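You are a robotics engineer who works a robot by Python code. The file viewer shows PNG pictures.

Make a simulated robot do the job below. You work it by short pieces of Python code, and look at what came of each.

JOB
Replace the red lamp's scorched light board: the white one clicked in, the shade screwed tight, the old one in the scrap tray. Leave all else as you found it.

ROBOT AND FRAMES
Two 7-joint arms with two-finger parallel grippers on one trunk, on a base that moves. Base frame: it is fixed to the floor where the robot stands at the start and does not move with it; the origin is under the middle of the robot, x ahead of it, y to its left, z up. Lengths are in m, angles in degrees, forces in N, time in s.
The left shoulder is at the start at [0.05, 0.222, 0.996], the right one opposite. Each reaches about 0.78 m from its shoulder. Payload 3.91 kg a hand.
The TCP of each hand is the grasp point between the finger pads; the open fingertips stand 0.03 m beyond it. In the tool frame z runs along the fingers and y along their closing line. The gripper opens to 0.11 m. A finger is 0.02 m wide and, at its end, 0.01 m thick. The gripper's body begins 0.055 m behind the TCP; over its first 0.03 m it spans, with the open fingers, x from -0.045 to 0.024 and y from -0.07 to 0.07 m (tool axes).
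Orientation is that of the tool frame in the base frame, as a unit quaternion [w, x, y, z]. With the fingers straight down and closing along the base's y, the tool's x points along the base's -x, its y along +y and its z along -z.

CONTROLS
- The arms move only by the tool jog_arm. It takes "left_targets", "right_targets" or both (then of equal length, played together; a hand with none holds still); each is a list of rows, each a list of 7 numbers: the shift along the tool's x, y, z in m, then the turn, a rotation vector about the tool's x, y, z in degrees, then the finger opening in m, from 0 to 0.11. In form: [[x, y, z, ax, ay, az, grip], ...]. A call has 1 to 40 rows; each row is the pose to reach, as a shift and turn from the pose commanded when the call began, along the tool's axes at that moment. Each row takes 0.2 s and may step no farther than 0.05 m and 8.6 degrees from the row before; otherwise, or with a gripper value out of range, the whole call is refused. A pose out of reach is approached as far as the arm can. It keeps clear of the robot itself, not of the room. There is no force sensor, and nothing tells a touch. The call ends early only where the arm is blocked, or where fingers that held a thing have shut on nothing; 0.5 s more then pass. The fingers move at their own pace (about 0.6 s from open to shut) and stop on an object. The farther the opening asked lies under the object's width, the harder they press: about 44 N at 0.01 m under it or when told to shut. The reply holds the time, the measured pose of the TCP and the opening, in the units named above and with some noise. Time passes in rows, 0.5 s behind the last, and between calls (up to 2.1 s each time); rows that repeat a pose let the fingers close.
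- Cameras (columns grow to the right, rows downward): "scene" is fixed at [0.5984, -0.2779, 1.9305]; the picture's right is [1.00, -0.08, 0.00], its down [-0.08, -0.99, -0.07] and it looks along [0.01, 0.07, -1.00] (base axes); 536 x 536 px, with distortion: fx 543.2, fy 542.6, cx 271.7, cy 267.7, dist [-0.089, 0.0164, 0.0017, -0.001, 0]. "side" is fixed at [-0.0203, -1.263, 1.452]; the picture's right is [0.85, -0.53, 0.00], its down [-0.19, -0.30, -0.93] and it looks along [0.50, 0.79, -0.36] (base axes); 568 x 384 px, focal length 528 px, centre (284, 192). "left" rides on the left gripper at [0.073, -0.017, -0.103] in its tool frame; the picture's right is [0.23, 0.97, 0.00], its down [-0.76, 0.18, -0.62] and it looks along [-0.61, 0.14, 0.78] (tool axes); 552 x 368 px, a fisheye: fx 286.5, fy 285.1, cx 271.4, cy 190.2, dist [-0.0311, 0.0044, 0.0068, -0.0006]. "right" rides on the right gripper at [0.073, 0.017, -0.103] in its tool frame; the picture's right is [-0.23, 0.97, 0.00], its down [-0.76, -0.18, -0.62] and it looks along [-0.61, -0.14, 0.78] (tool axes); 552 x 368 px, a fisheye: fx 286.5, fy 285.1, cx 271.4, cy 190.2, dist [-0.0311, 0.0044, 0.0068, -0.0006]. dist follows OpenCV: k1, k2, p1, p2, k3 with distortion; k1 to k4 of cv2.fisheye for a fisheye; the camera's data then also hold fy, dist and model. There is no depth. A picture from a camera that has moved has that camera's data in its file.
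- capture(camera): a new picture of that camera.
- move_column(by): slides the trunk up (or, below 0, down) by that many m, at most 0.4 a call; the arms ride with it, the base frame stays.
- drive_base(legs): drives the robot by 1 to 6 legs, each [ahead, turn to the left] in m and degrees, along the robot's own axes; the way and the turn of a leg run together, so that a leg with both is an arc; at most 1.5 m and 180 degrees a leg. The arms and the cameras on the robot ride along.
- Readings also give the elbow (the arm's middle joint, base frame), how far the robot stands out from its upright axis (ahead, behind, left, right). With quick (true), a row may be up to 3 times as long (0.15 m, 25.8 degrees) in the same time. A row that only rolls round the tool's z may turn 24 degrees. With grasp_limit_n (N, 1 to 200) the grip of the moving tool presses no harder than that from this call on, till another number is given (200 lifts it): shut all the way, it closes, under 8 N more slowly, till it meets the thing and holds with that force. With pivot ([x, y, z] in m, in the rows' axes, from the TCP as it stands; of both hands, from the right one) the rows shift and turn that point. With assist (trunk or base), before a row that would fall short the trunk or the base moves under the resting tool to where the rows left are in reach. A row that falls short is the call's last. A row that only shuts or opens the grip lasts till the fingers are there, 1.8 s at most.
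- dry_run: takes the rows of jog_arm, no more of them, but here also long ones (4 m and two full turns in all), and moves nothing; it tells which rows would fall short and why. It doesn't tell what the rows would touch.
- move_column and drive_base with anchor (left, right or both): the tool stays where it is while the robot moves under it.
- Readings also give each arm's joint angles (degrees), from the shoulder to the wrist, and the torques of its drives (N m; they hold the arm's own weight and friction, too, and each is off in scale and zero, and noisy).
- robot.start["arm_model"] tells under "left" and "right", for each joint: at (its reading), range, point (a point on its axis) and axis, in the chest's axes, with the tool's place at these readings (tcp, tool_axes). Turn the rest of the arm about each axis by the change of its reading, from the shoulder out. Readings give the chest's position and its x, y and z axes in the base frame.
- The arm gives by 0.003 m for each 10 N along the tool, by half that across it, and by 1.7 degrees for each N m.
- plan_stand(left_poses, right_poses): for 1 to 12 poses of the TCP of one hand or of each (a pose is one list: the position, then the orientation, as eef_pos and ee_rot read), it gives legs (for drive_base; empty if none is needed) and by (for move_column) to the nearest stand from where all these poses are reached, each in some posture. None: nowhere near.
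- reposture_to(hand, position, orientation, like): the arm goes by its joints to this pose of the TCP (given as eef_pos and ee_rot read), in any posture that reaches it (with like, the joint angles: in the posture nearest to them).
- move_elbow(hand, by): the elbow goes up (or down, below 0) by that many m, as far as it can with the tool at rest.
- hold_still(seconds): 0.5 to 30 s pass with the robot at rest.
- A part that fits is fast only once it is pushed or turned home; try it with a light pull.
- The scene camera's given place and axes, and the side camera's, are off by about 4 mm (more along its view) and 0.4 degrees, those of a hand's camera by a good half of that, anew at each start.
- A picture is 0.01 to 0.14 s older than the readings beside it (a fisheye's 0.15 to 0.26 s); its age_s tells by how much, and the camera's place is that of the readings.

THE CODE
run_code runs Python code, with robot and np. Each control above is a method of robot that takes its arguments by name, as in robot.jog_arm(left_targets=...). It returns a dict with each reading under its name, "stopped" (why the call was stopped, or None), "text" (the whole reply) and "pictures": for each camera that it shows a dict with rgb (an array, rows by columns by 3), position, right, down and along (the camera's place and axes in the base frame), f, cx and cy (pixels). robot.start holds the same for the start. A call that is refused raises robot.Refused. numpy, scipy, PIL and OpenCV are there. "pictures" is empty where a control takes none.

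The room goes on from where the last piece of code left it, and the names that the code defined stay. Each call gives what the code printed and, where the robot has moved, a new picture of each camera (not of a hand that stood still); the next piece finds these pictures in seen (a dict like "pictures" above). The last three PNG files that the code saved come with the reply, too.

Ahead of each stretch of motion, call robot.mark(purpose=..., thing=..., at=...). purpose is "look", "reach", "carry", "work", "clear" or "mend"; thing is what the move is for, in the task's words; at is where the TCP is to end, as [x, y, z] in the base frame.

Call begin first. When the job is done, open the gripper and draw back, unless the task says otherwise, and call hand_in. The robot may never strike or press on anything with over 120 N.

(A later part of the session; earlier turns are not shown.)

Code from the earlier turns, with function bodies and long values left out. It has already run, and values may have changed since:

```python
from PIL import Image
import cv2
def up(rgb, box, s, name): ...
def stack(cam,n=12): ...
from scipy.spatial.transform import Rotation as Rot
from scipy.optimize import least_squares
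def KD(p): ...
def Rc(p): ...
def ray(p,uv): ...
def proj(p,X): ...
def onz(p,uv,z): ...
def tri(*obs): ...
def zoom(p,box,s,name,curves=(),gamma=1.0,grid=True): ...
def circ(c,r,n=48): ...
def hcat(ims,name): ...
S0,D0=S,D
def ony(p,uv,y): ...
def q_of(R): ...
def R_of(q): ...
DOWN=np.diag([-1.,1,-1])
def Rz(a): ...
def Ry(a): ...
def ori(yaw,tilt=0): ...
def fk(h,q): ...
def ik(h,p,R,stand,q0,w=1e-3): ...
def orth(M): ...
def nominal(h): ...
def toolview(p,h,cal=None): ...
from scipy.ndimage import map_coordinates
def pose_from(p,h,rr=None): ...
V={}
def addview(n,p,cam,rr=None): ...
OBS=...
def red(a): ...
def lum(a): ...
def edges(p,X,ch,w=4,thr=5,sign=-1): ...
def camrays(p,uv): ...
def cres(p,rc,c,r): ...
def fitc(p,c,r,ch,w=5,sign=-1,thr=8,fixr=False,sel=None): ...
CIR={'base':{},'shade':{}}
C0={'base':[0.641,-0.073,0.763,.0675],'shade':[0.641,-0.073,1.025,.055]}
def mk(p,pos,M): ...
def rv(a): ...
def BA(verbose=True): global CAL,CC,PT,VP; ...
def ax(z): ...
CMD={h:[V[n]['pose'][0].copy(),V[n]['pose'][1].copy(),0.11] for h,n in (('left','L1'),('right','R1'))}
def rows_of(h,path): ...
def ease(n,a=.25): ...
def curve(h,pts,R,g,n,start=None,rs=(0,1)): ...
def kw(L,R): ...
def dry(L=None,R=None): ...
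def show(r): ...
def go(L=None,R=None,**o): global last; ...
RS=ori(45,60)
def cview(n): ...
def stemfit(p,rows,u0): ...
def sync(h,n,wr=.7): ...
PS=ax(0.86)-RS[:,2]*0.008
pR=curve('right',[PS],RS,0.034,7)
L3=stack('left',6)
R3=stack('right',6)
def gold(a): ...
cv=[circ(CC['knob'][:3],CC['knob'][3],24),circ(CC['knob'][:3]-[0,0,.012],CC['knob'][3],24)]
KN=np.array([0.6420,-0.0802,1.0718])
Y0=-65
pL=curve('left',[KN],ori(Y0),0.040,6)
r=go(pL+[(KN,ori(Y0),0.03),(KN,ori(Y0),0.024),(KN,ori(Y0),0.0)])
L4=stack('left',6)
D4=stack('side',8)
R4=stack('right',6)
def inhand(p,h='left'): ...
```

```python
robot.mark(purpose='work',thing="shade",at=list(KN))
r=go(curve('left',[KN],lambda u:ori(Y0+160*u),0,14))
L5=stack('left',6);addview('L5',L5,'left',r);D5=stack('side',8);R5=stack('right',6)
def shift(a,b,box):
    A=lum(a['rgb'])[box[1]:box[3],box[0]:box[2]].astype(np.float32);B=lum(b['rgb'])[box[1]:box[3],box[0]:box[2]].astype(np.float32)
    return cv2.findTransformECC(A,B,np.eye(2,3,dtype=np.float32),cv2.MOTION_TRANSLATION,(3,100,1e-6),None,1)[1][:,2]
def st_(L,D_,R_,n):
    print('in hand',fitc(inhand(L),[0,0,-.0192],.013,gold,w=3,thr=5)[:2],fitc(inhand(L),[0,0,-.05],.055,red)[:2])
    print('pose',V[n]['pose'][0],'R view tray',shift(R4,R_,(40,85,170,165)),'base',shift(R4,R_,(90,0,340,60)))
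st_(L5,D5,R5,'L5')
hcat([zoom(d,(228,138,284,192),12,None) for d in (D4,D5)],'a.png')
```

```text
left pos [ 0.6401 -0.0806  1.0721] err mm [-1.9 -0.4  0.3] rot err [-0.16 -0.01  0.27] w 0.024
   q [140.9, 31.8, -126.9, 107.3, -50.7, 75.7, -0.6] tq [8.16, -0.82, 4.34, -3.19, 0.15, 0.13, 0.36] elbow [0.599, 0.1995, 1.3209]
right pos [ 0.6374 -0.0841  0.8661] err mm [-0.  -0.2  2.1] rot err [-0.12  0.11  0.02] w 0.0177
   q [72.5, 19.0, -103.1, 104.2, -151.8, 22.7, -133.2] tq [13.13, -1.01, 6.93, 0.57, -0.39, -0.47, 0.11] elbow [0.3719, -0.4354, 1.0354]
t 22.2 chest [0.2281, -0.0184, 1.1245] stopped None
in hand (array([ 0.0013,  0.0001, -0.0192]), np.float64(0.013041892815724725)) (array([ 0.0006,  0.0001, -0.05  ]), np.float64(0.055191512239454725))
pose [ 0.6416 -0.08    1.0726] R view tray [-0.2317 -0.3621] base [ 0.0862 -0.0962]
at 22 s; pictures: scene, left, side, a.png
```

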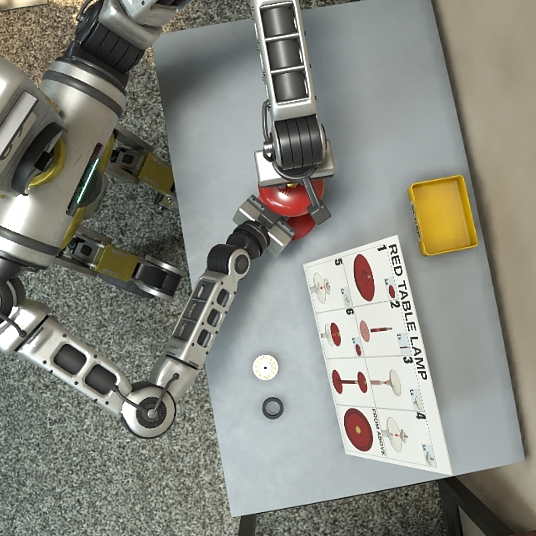

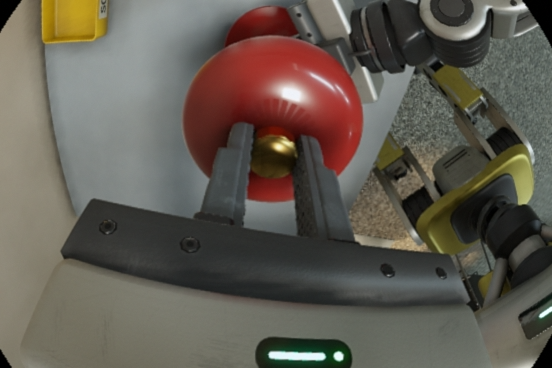

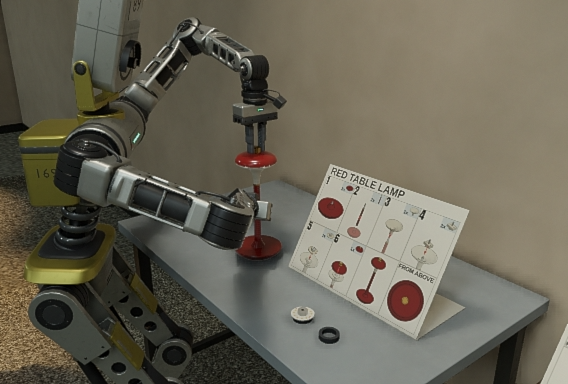

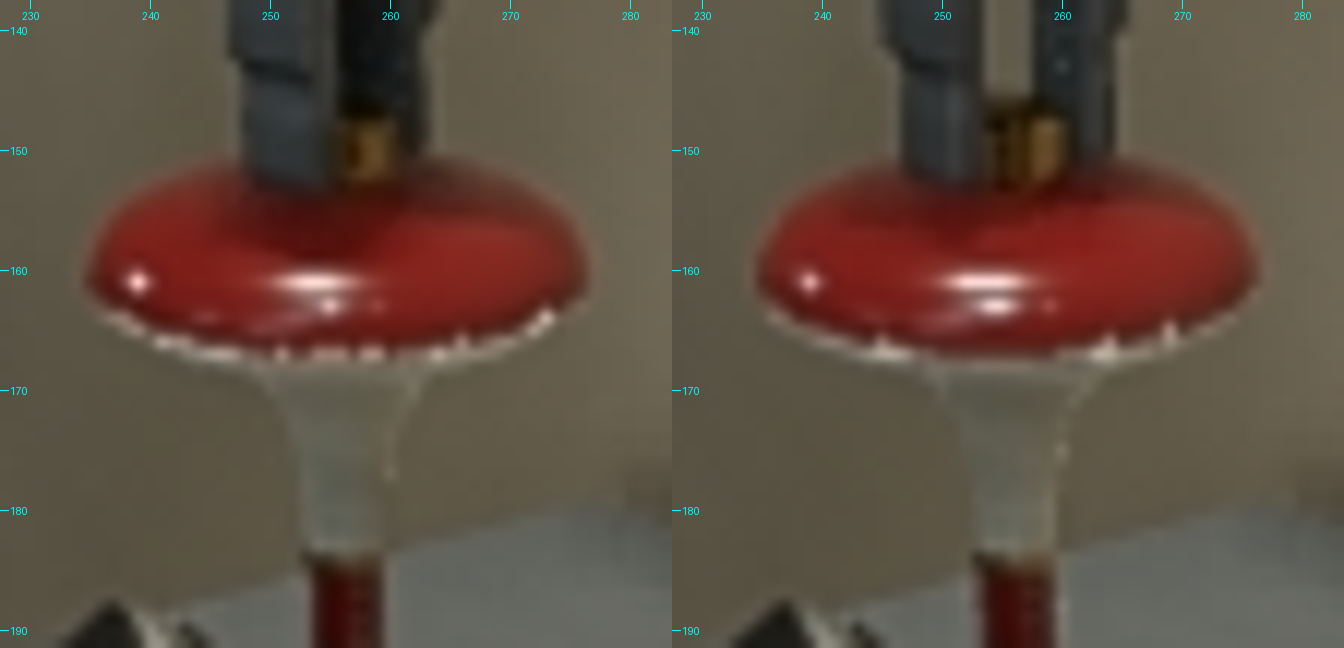

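```python
P1=KN+[0,0,0.006]
robot.mark(purpose='work',thing="shade",at=list(P1))
a=curve('left',[KN],lambda u:ori(Y0+160+160*u),0,11)
a+=curve('left',[P1],None,0,3,start=a[-1])
r=go(a)
L6=stack('left',6);addview('L6',L6,'left',r);D6=stack('side',8);R6=stack('right',6)
st_(L6,D6,R6,'L6')
hcat([zoom(d,(228,138,284,192),10,None) for d in (D4,D5,D6)],'a.png')
```

```text
left pos [ 0.642  -0.0808  1.0743] err mm [ 0.  -0.6 -3.5] rot err [ 0.03 -0.41 -0.11] w 0.024
   q [144.7, 29.2, -131.7, 107.3, -47.0, 72.9, 156.2] tq [11.16, -0.1, 7.12, -6.45, 0.4, 0.25, 0.21] elbow [0.5833, 0.1918, 1.3382]
right pos [ 0.6376 -0.0839  0.8663] err mm [ 0.2 -0.   2.3] rot err [ 0.27 -0.39 -0.29] w 0.0177
   q [72.4, 19.2, -102.9, 104.2, -152.0, 22.4, -133.2] tq [11.42, -0.97, 4.48, 0.23, -0.04, 0.18, 0.06] elbow [0.373, -0.4348, 1.0353]
t 25.4 chest [0.2285, -0.0185, 1.1252] stopped None
in hand (array([ 0.0011,  0.0004, -0.0192]), np.float64(0.013046853113630387)) (array([ 0.0004, -0.0001, -0.05  ]), np.float64(0.0550856316057576))
pose [ 0.6415 -0.0802  1.0748] R view tray [-0.761 -2.703] base [ 0.2219 -0.1658]
at 26 s; pictures: scene, left, side, a.png
```

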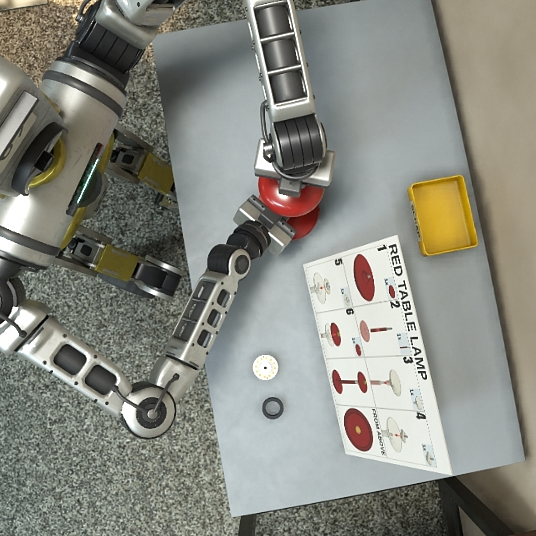

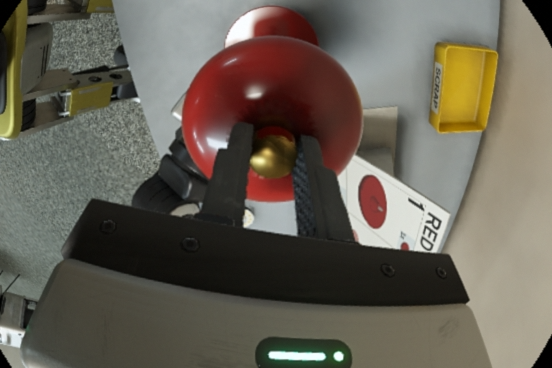

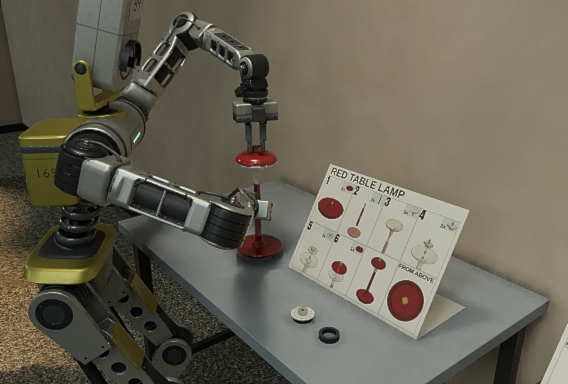

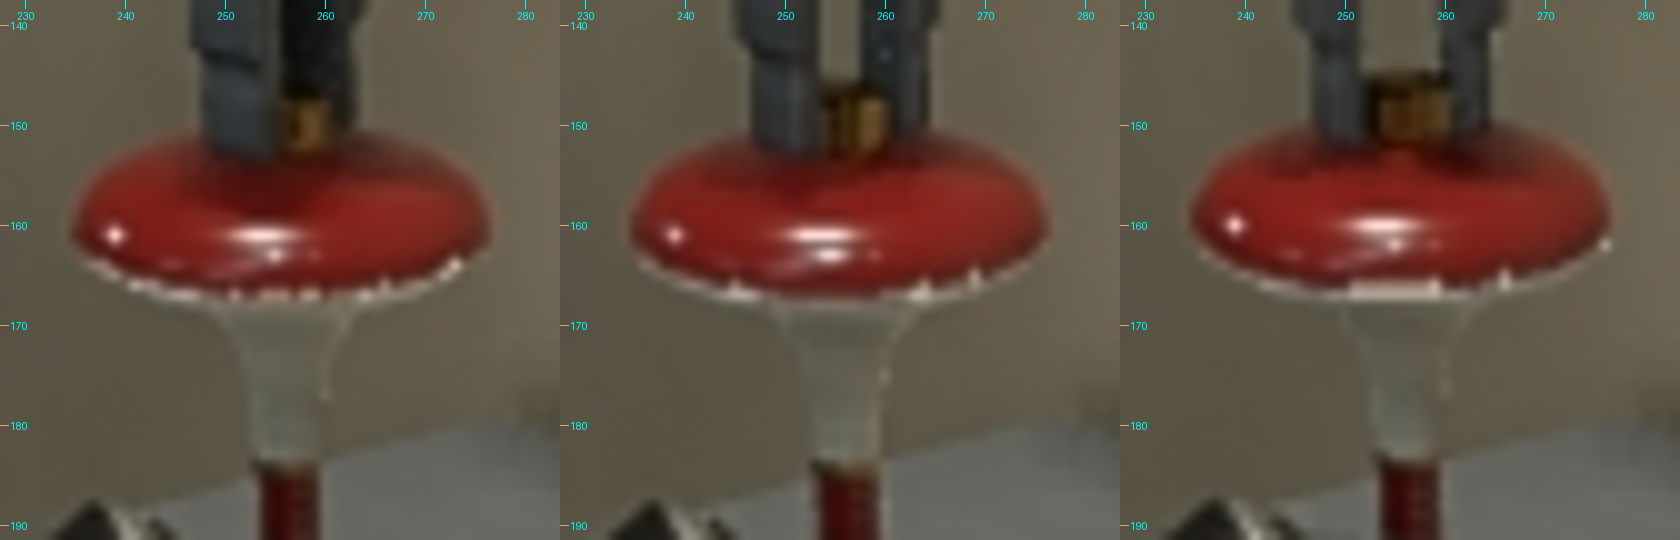

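```python
K2=KN+[0,0,0.0016]
robot.mark(purpose='work',thing="shade",at=list(K2))
Rn=CMD['left'][1]
a=curve('left',[K2],None,0,2)+[(K2,Rn,0.042)]
a+=curve('left',[K2],lambda u:ori(Y0+320-320*u),0.042,19,start=a[-1])
a+=[(K2,ori(Y0),0.028),(K2,ori(Y0),0.0)]
r=go(a)
L7=stack('left',6);addview('L7',L7,'left',r);D7=stack('side',8);R7=stack('right',6)
st_(L7,D7,R7,'L7')
hcat([zoom(d,(228,138,284,192),10,None) for d in (D4,D6,D7)],'a.png')
```

```text
left pos [ 0.642  -0.0789  1.0725] err mm [ 0.   1.3 -0.9] rot err [-0.25  0.03 -0.09] w 0.024
   q [109.6, 40.0, -87.4, 107.4, -70.9, 99.6, -147.8] tq [9.62, -0.86, 6.79, -2.64, 0.15, 0.01, 0.28] elbow [0.6572, 0.2042, 1.2077]
right pos [ 0.6375 -0.0852  0.8657] err mm [ 0.1 -1.3  1.7] rot err [-0.03 -0.07 -0.26] w 0.0177
   q [72.5, 19.0, -103.1, 104.0, -151.7, 22.5, -133.2] tq [11.72, -2.06, 5.62, 1.61, -0.16, -0.59, 0.06] elbow [0.3735, -0.4366, 1.0333]
t 31.4 chest [0.2283, -0.0184, 1.1248] stopped None
in hand (array([ 0.0014,  0.0002, -0.0192]), np.float64(0.01309835487001835)) (array([ 0.0012,  0.    , -0.05  ]), np.float64(0.05519414475770337))
pose [ 0.6413 -0.0791  1.0733] R view tray [ 0.5785 -0.6272] base [0.2882 0.0252]
at 31 s; pictures: scene, left, side, a.png
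```

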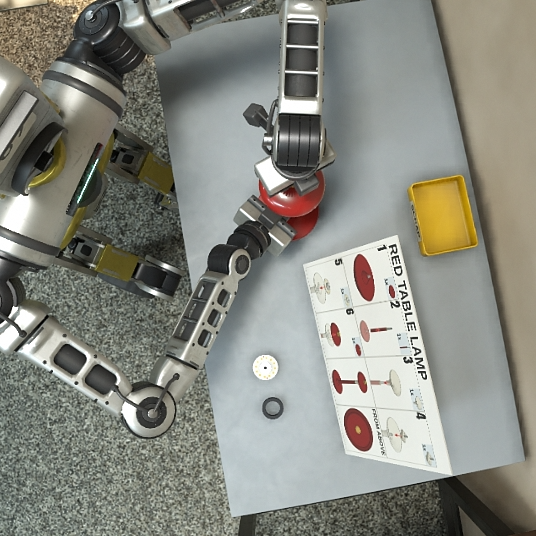

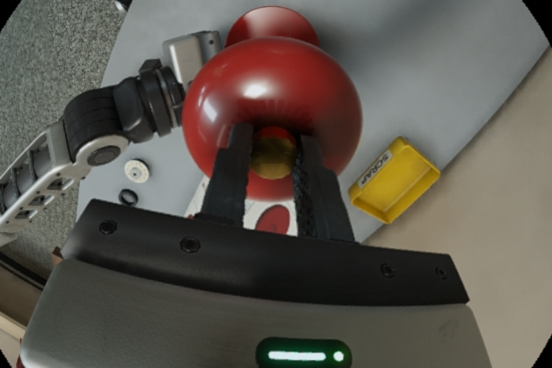

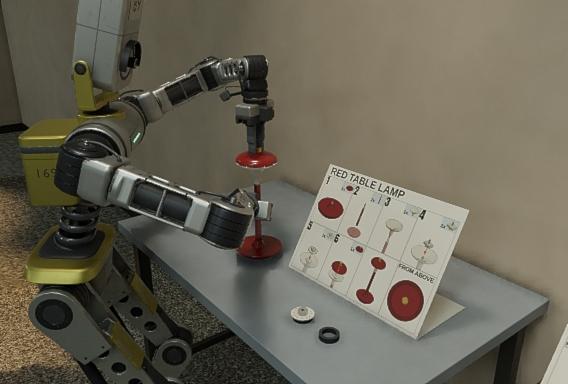

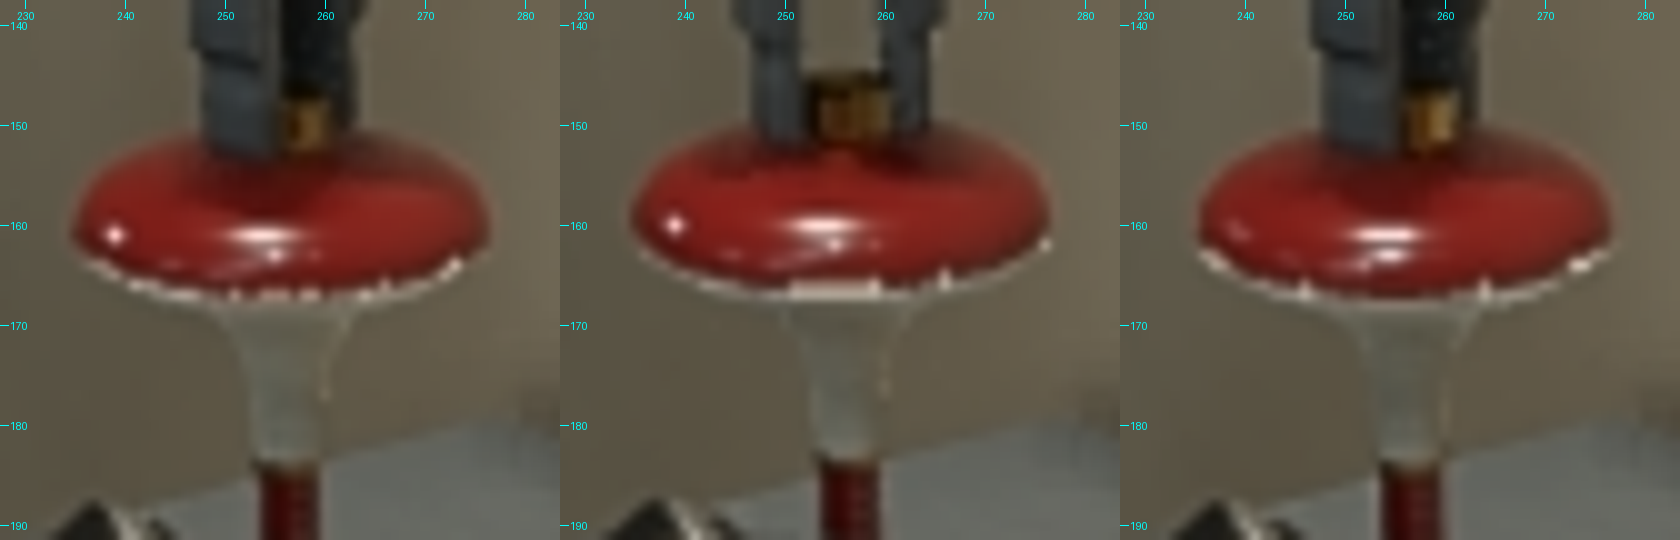

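```python
P1=K2+[0,0,0.0025];P2=K2+[0,0,0.0055]
robot.mark(purpose='work',thing="shade",at=list(P2))
a=[(P1,ori(Y0+4),0)]
a+=curve('left',[P1],lambda u:ori(Y0+4+300*u),0,18,start=a[-1])
a+=curve('left',[P2],ori(Y0+308),0,2,start=a[-1])
r=go(a)
L8=stack('left',6);addview('L8',L8,'left',r);D8=stack('side',8);R8=stack('right',6)
st_(L8,D8,R8,'L8')
hcat([zoom(d,(228,138,284,192),10,None) for d in (D4,D7,D8)],'a.png')
```

```text
left pos [ 0.6422 -0.08    1.0761] err mm [ 0.2  0.2 -2.8] rot err [0.1  0.06 0.09] w 0.024
   q [142.3, 31.0, -128.3, 106.8, -49.2, 75.5, 145.9] tq [10.98, 0.09, 8.52, -6.77, 0.26, 0.15, 0.23] elbow [0.5905, 0.2004, 1.3249]
right pos [ 0.6367 -0.0838  0.8685] err mm [-0.7  0.1  4.5] rot err [ 0.24 -0.08  0.07] w 0.0177
   q [72.8, 19.1, -103.1, 104.2, -151.5, 22.4, -133.1] tq [9.54, -0.84, 3.65, 0.03, -0.2, 0.18, 0.04] elbow [0.3737, -0.4416, 1.0374]
t 36.0 chest [0.2285, -0.0184, 1.1246] stopped None
in hand (array([ 0.0013,  0.0006, -0.0192]), np.float64(0.012991398414181468)) (array([ 0.0002, -0.0001, -0.05  ]), np.float64(0.0548529802969918))
pose [ 0.6415 -0.0795  1.0763] R view tray [-0.5838 -2.4169] base [0.0915 0.1544]
at 36 s; pictures: scene, left, side, a.png
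```

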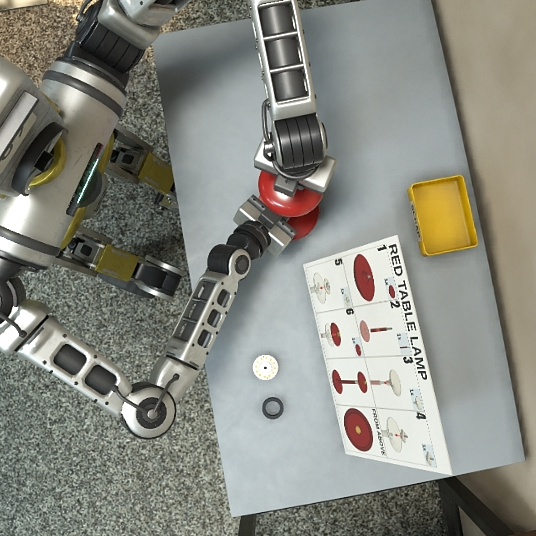

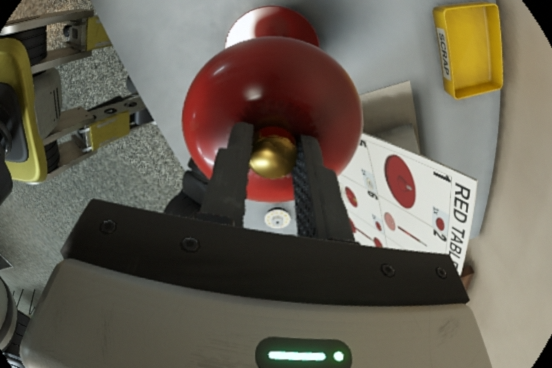

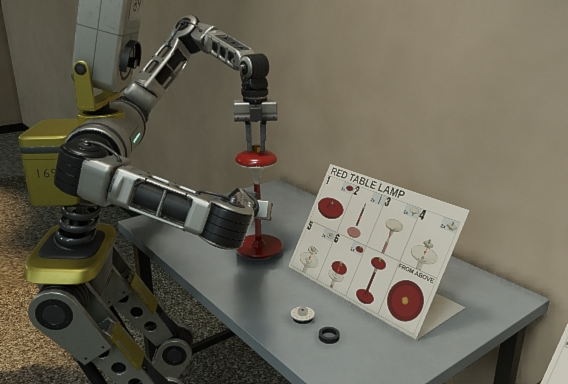

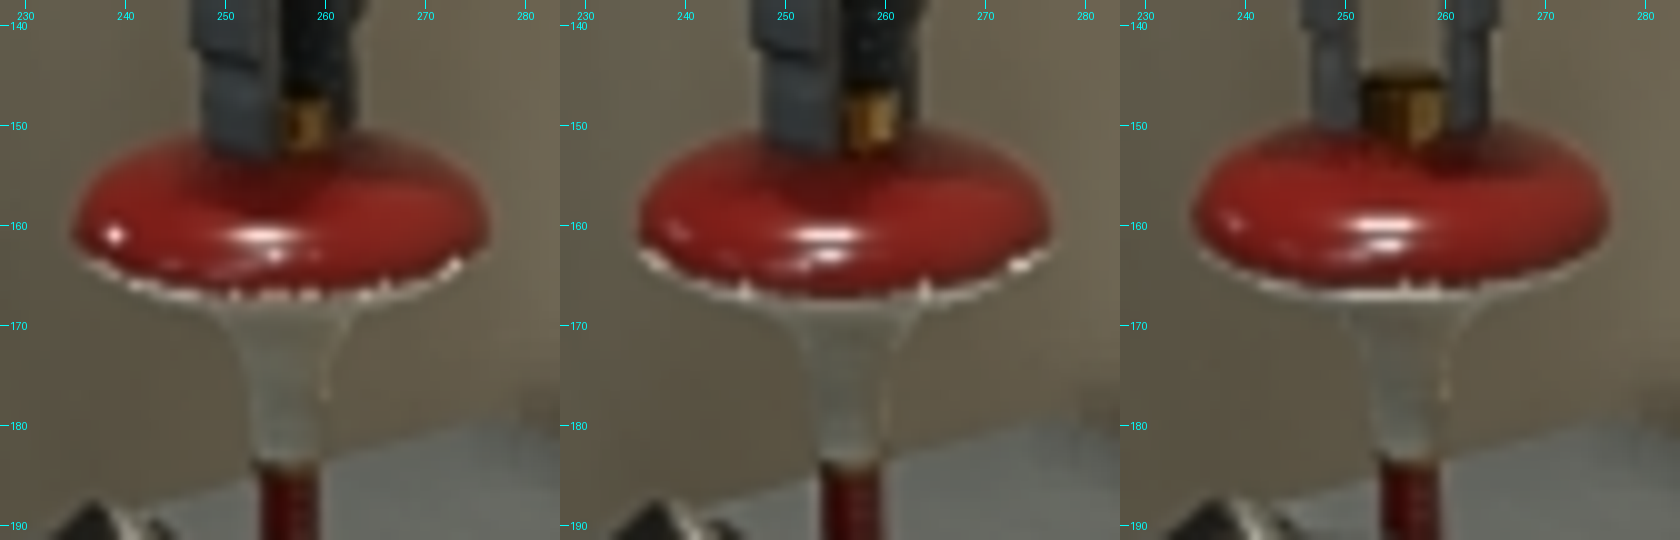

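```python
def sidem(d):
    a=np.asarray(d['rgb'],float);I=red(a)
    # top edge of shade, left and right of the fingers; bottom edge of shade; lower outline of diffuser; stem joint
    def edge(I,u,v0,v1):
        g=np.abs(np.diff(I[v0:v1,u]));g=np.maximum(g-.3*g.max(),0);return v0+.5+(g@np.arange(len(g)))/g.sum()
    top=np.mean([edge(I,u,145,158) for u in (239,240,241,242,243,268,269,270,271,272)])
    bot=np.mean([edge(I,u,162,170) for u in (244,245,246,247,248,249,262,263,264,265,266,267)])
    j=np.mean([edge(a[...,1],u,179,190) for u in (254,255,256,257,258)])
    return np.array([top,bot,j])
for n,d in (('0',D0),('4',D4),('5',D5),('6',D6),('7',D7),('8',D8)):print(n,(sidem(D4)-sidem(d))*2.8)
```

```text
0 [ 3.1544  0.2977 -0.369 ]
4 [0. 0. 0.]
5 [ 0.2464  0.3863 -0.4882]
6 [2.1513 1.7236 1.4014]
7 [0.4933 0.2197 0.1282]
8 [2.5675 1.629  1.3122]
at 36 s; pictures: none, as the robot has not moved
```

```python
K3=KN+[0,0,0.0022]
robot.mark(purpose='work',thing="shade",at=list(K3))
Rn=CMD['left'][1]
Y1=Y0-12
a=curve('left',[K3+[0,0,.0007]],None,0,2);a+=[(a[-1][0],Rn,0.042)]
a+=curve('left',[K3],lambda u:ori(Y0+308-320*u),0.042,19,start=a[-1])
a+=[(K3,ori(Y1),0.028),(K3,ori(Y1),0.0)]
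r=go(a)
L9=stack('left',6);addview('L9',L9,'left',r);D9=stack('side',8);R9=stack('right',6)
st_(L9,D9,R9,'L9');print((sidem(D4)-sidem(D9))*2.8)
hcat([zoom(d,(228,138,284,192),10,None) for d in (D4,D7,D9)],'a.png')
```

```text
left pos [ 0.6408 -0.0792  1.0737] err mm [-1.2  1.  -0.3] rot err [-0.25  0.05  0.07] w 0.0234
   q [109.6, 40.1, -87.1, 107.3, -70.8, 99.8, -159.8] tq [9.29, -1.1, 7.01, -2.3, 0.17, -0.01, 0.23] elbow [0.6622, 0.2017, 1.2068]
right pos [ 0.6387 -0.0842  0.8661] err mm [ 1.3 -0.3  2.1] rot err [ 0.09  0.02 -0.  ] w 0.0177
   q [72.6, 19.0, -103.2, 104.0, -151.5, 22.5, -133.2] tq [11.59, -1.76, 5.83, 1.47, -0.31, -0.47, 0.04] elbow [0.3716, -0.4351, 1.0378]
t 41.6 chest [0.2283, -0.0184, 1.1246] stopped None
in hand (array([ 0.0012,  0.0006, -0.0192]), np.float64(0.01296200304736771)) (array([ 0.0012,  0.0005, -0.05  ]), np.float64(0.05506571529937852))
pose [ 0.6414 -0.0788  1.0743] R view tray [ 0.4978 -0.3712] base [0.2291 0.1171]
[ 0.8399  0.5456 -0.1695]
at 42 s; pictures: scene, left, side, a.png
```

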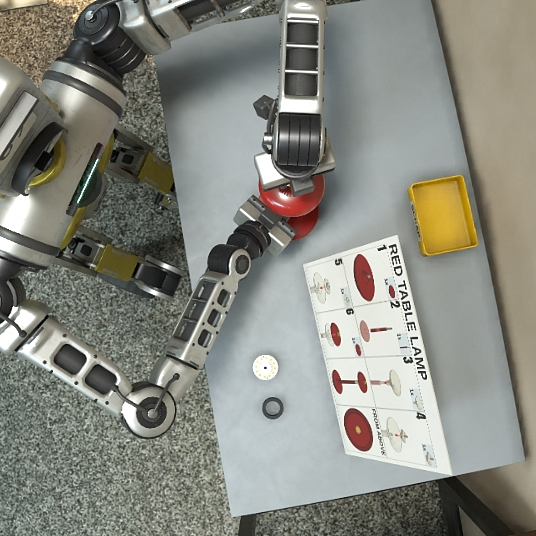

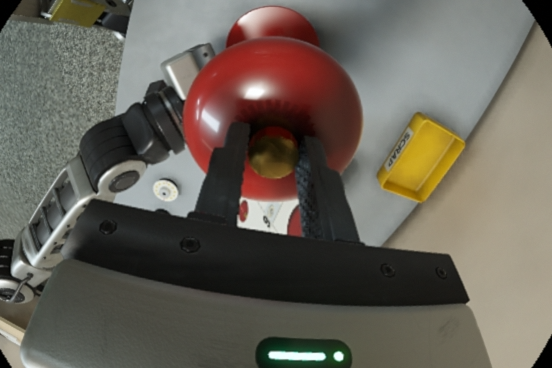

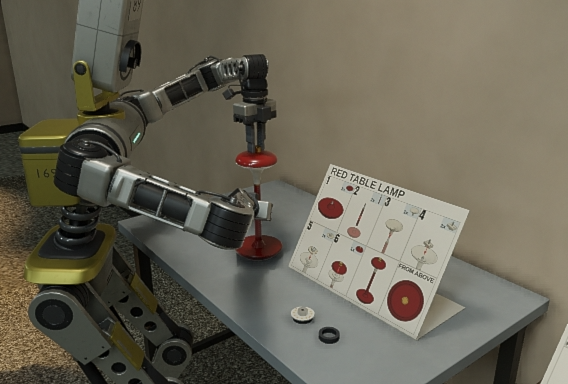

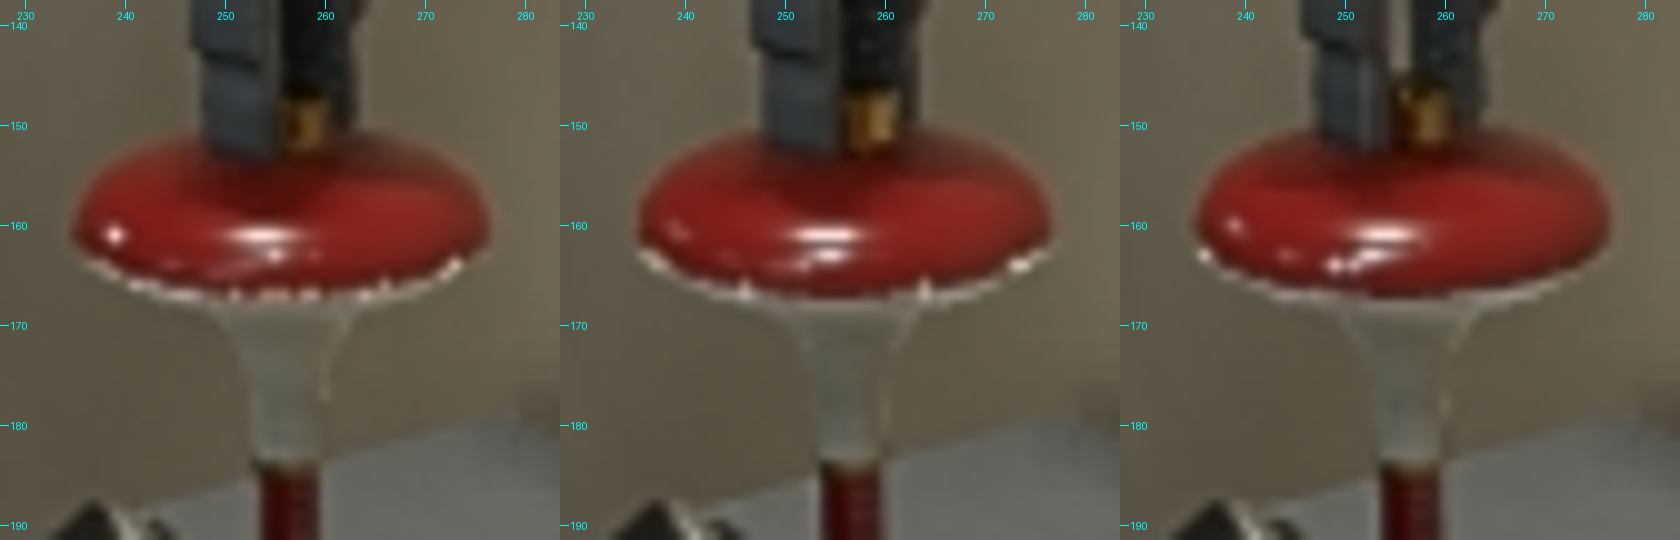

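```python
hcat([zoom(d,(190,0,310,240),4,None,gamma=.6) for d in (R4,R5,R7,R9)],'a.png')
hcat([zoom(d,(230,100,315,205),6,None,gamma=.6) for d in (L4,L7,L9)],'b.png')
for n in ('L4','L5','L6','L7','L8','L9'):
    p=inhand(V[n]['p']);c,r_,e=fitc(p,[0,0,-.05],.055,red);rc=camrays(p,e)
    s=least_squares(lambda x:cres(p,rc,x,.0552),c,loss='cauchy',f_scale=.4,x_scale=.001)
    print(n,s.x,len(e),V[n]['pose'][0][2]+s.x[2])
hcat([zoom(d,(230,142,282,176),14,None,gamma=.8) for d in (D0,D9)],'c.png')
```

```text
L4 [ 0.0008 -0.0002 -0.05  ] 47 1.0216739546691465
L5 [ 0.0008  0.0001 -0.0502] 37 1.0224545601670012
L6 [ 0.0005 -0.     -0.0505] 34 1.0243011964323954
L7 [ 0.0013 -0.     -0.05  ] 43 1.0233440446971611
L8 [ 0.0006  0.0001 -0.0511] 35 1.0252256847768155
L9 [ 0.0015  0.0006 -0.0503] 45 1.0240203373316659
at 42 s; pictures: a.png, b.png, c.png
```

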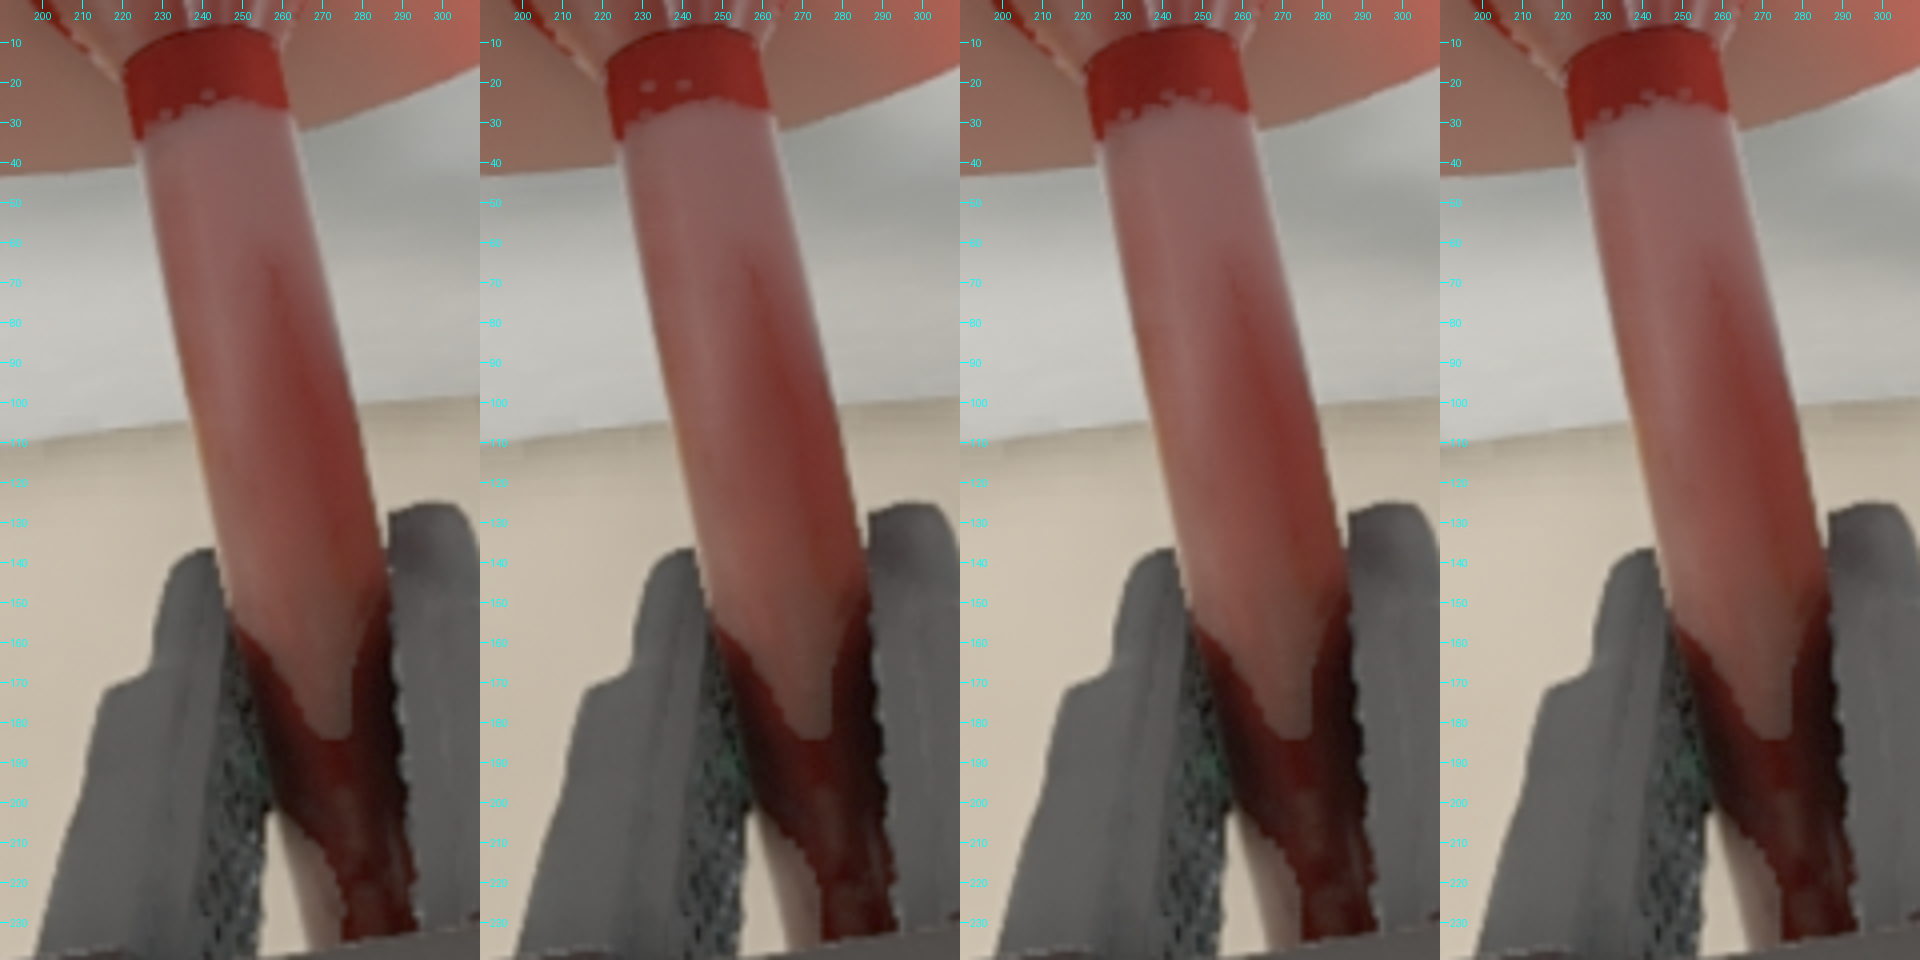

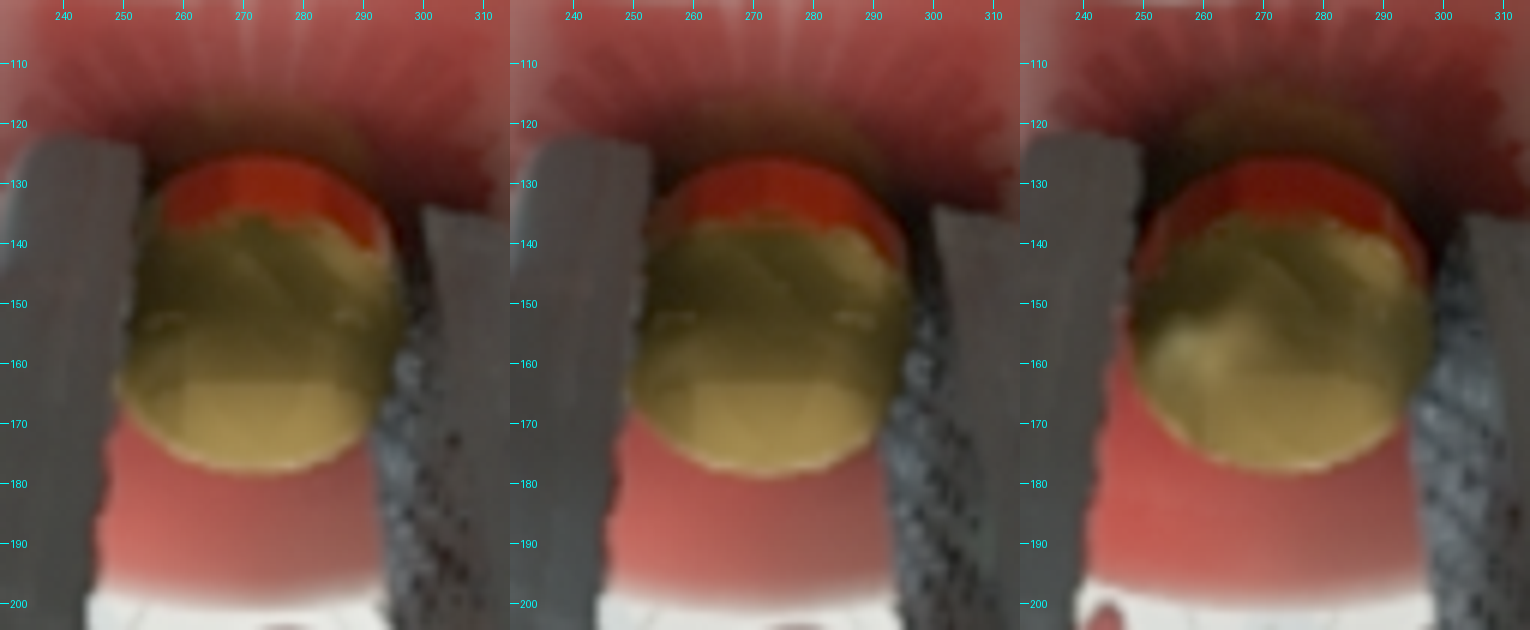

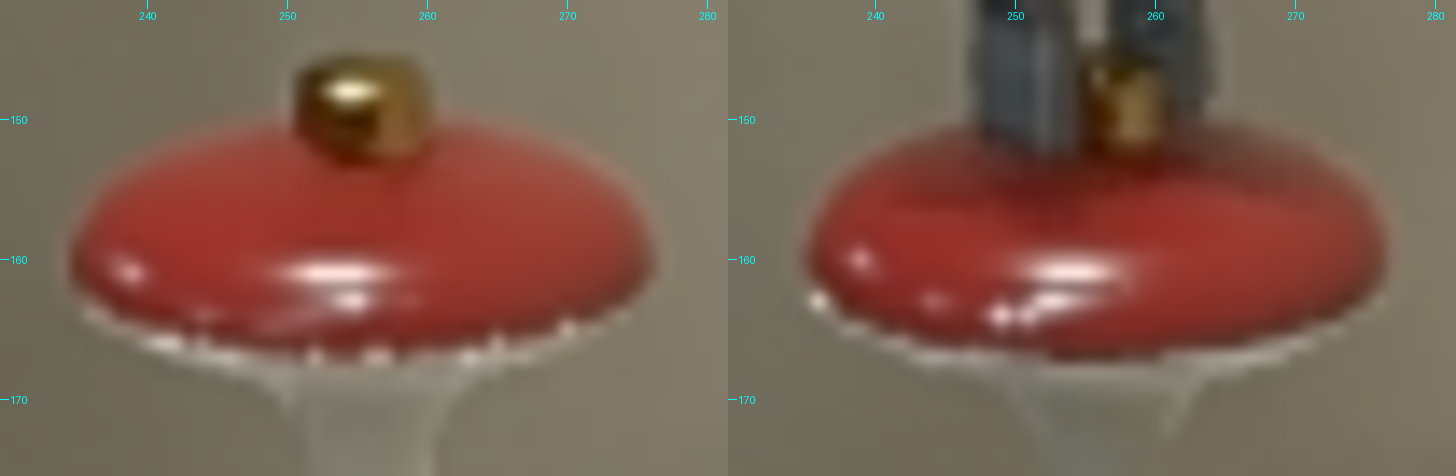

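```python
L9b=stack('left',4);print(L9b['age_s'],L9['age_s'])
hcat([zoom(d,(220,100,325,205),5,None,gamma=.6) for d in (L7,seen['left'],L9b)],'b.png')
```

```text
0.216 0.216
at 42 s; pictures: b.png
```

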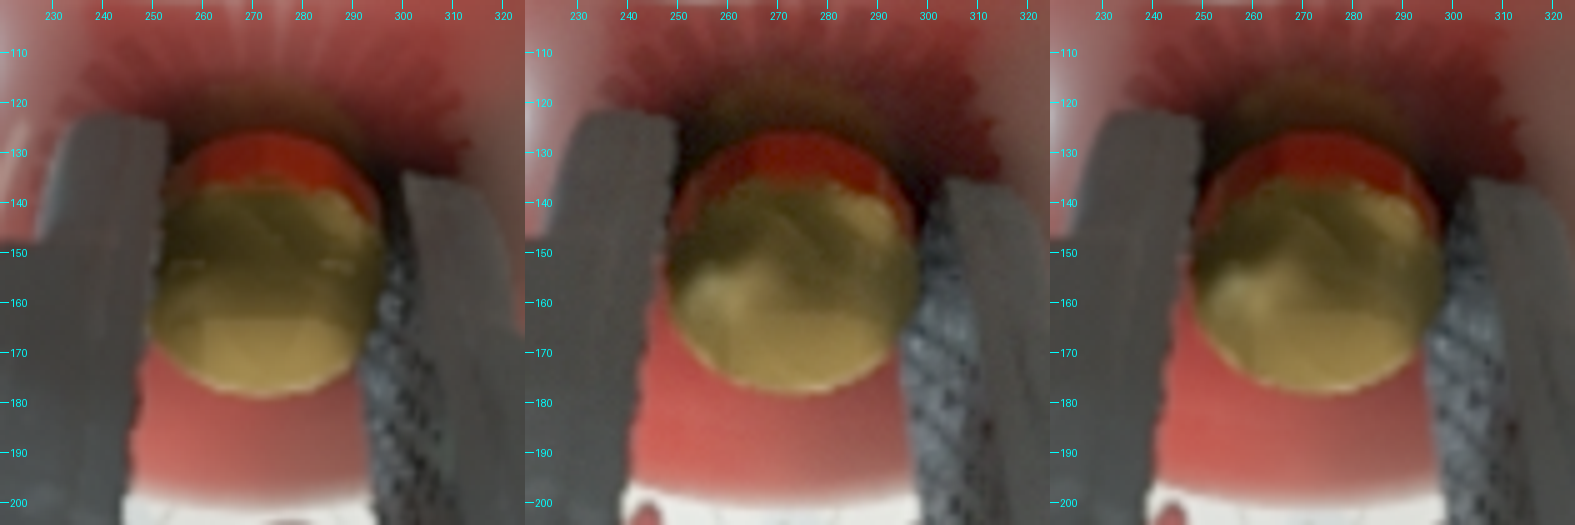

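```python
P1=K3+[0,0,0.0025];P2=K3+[0,0,0.0055]
robot.mark(purpose='work',thing="shade",at=list(P2))
a=[(P1,ori(Y1+4),0)]
a+=curve('left',[P1],lambda u:ori(Y1+4+322*u),0,19,start=a[-1])
a+=curve('left',[P2],ori(Y1+330),0,2,start=a[-1])
r=go(a)
L10=stack('left',6);addview('L10',L10,'left',r);D10=stack('side',8);R10=stack('right',6)
st_(L10,D10,R10,'L10');print((sidem(D4)-sidem(D10))*2.8)
hcat([zoom(d,(228,138,284,192),10,None) for d in (D4,D8,D10)],'a.png')
```

```text
left pos [ 0.6422 -0.08    1.0766] err mm [ 0.2  0.2 -2.9] rot err [ 0.32 -0.05  0.17] w 0.0234
   q [143.7, 30.0, -130.1, 106.7, -47.8, 74.5, 155.1] tq [11.27, -0.57, 7.46, -6.67, 0.25, 0.11, 0.35] elbow [0.5874, 0.1944, 1.332]
right pos [ 0.6381 -0.0845  0.8673] err mm [ 0.7 -0.6  3.3] rot err [ 0.12 -0.07 -0.02] w 0.0177
   q [72.8, 19.1, -103.1, 104.1, -151.5, 22.4, -133.2] tq [11.11, -0.97, 4.19, 0.52, -0.07, 0.04, 0.04] elbow [0.3746, -0.4404, 1.0353]
t 46.4 chest [0.2285, -0.0184, 1.1247] stopped None
in hand (array([ 0.0011,  0.0004, -0.0192]), np.float64(0.012956166741853448)) (array([ 0.0003, -0.0001, -0.05  ]), np.float64(0.05473908990743842))
pose [ 0.6421 -0.0795  1.0768] R view tray [ 0.1872 -1.2237] base [0.2338 0.2133]
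[2.4907 1.5926 1.3811]
at 46 s; pictures: scene, left, side, a.png
```

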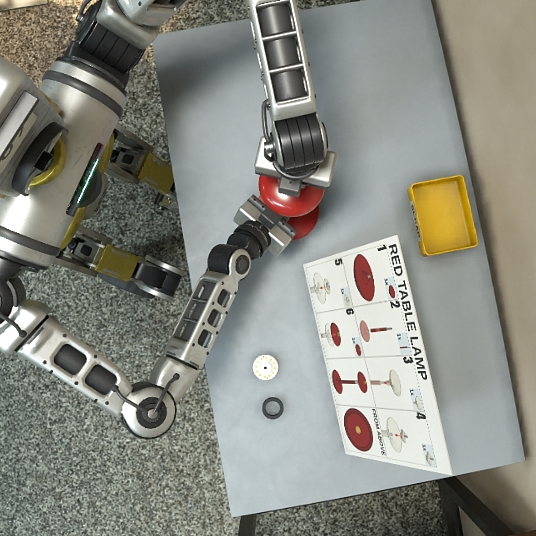

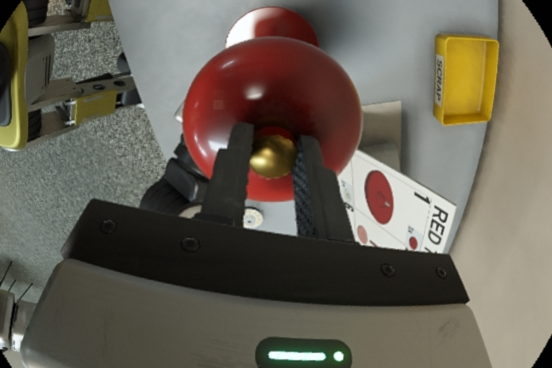

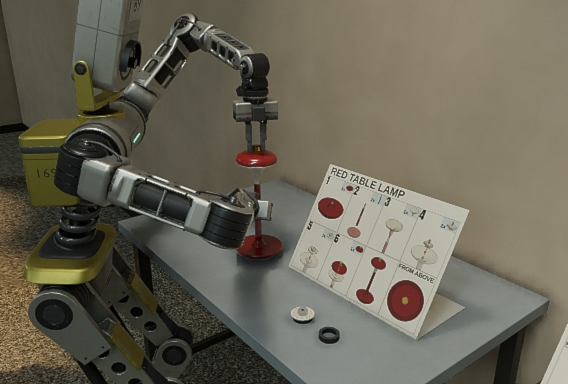

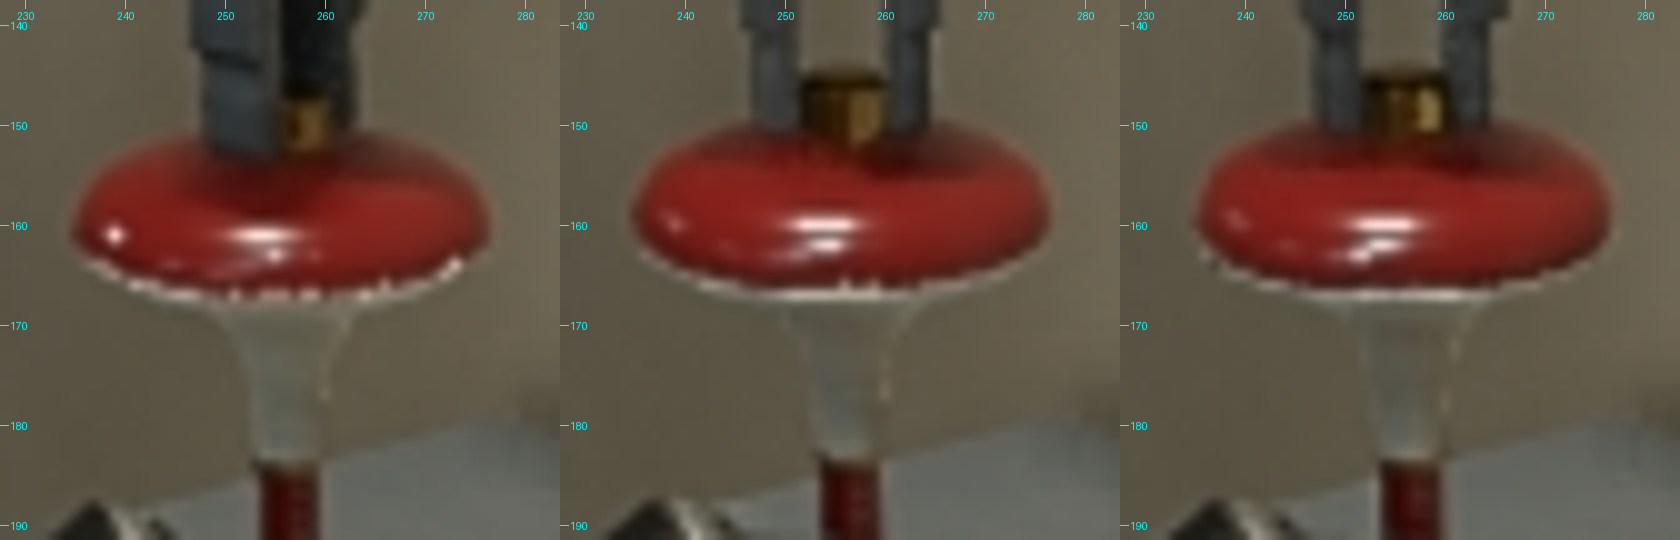

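```python
def redn(a):
    a=np.asarray(a,float);return 200*np.clip(((a[...,0]-a[...,1])/(a[...,0]+a[...,1]+1)-.1)/.3,0,1)
def G(a): return np.asarray(a,float)[...,1]
def contour_shift(d0,d,X,ch,sel,sign):
    p0=mk(d0,*CAL['side']);uv=proj(p0,X);t=np.roll(uv,-1,0)-np.roll(uv,1,0);n=np.c_[t[:,1],-t[:,0]];n/=np.linalg.norm(n,axis=1)[:,None]
    if np.sum(n*(uv-uv.mean(0)))<0:n=-n
    k=sel(uv);uv,n=uv[k],n[k];s=np.arange(-3.5,3.51,.1);o=[]
    for dd in (d0,d):
        I=ch(dd['rgb']);pos=[]
        for a,b in zip(uv,n):
            g=sign*np.diff(map_coordinates(I,[a[1]+s*b[1],a[0]+s*b[0]],order=1));g=np.maximum(g,0)**1.5;pos.append(g@s[1:]/g.sum())
        o.append(np.array(pos))
    x=least_squares(lambda x:n@x-(o[1]-o[0]),[0,0],loss='soft_l1',f_scale=.2).x
    return x*[2.7,-2.8]
DD={'0':D0,'4':D4,'5':D5,'6':D6,'7':D7,'8':D8,'9':D9,'10':D10}
def smeas(d):
    a=contour_shift(D0,d,circ(ax(1.022),.056,200),G,lambda uv:(np.abs(uv[:,0]-255.3)>12)&(uv[:,1]<160),1)
    a2=contour_shift(D0,d,circ(ax(1.016),.055,200),red,lambda uv:(uv[:,1]>162),-1)
    b=contour_shift(D0,d,circ(ax(.7595),.068,200),red,lambda uv:((uv[:,0]>263)|((uv[:,1]>250)&(uv[:,0]>240))),-1)*1.12
    return 'shade top',a.round(2),'rim',a2.round(2),'base',b.round(2),'diff',round(a[1]-b[1],2),round(a2[1]-b[1],2)
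for n,d in DD.items(): print(n,*smeas(d))
ims=[zoom(d,(230,150,282,190),9,None,grid=False) for d in DD.values()]
o=Image.new('RGB',(468*4,720))
for i,im in enumerate(ims):o.paste(im,(468*(i%4),360*(i//4)))
o.save('a.png')
hcat([zoom(d,(235,110,310,190),6,None,gamma=.6) for d in (L4,L5,L6,L10)],'b.png')
```

```text
0 shade top [ 0. -0.] rim [ 0. -0.] base [ 0. -0.] diff 0.0 0.0
4 shade top [1.15 0.24] rim [ 0.71 -0.05] base [ 0.7  -0.25] diff 0.49 0.19
5 shade top [0.49 0.47] rim [-0.25 -0.03] base [ 0.83 -0.24] diff 0.71 0.21
6 shade top [0.88 2.51] rim [0.16 1.64] base [2.79 1.36] diff 1.15 0.28
7 shade top [1.95 0.93] rim [1.73 0.14] base [1.81 0.19] diff 0.74 -0.05
8 shade top [1.11 3.28] rim [1.14 2.  ] base [3.1  1.46] diff 1.83 0.54
9 shade top [1.65 1.62] rim [1.43 0.2 ] base [1.73 0.24] diff 1.38 -0.04
10 shade top [2.  3.2] rim [1.8  1.95] base [3.32 0.98] diff 2.22 0.98
at 46 s; pictures: a.png, b.png
```

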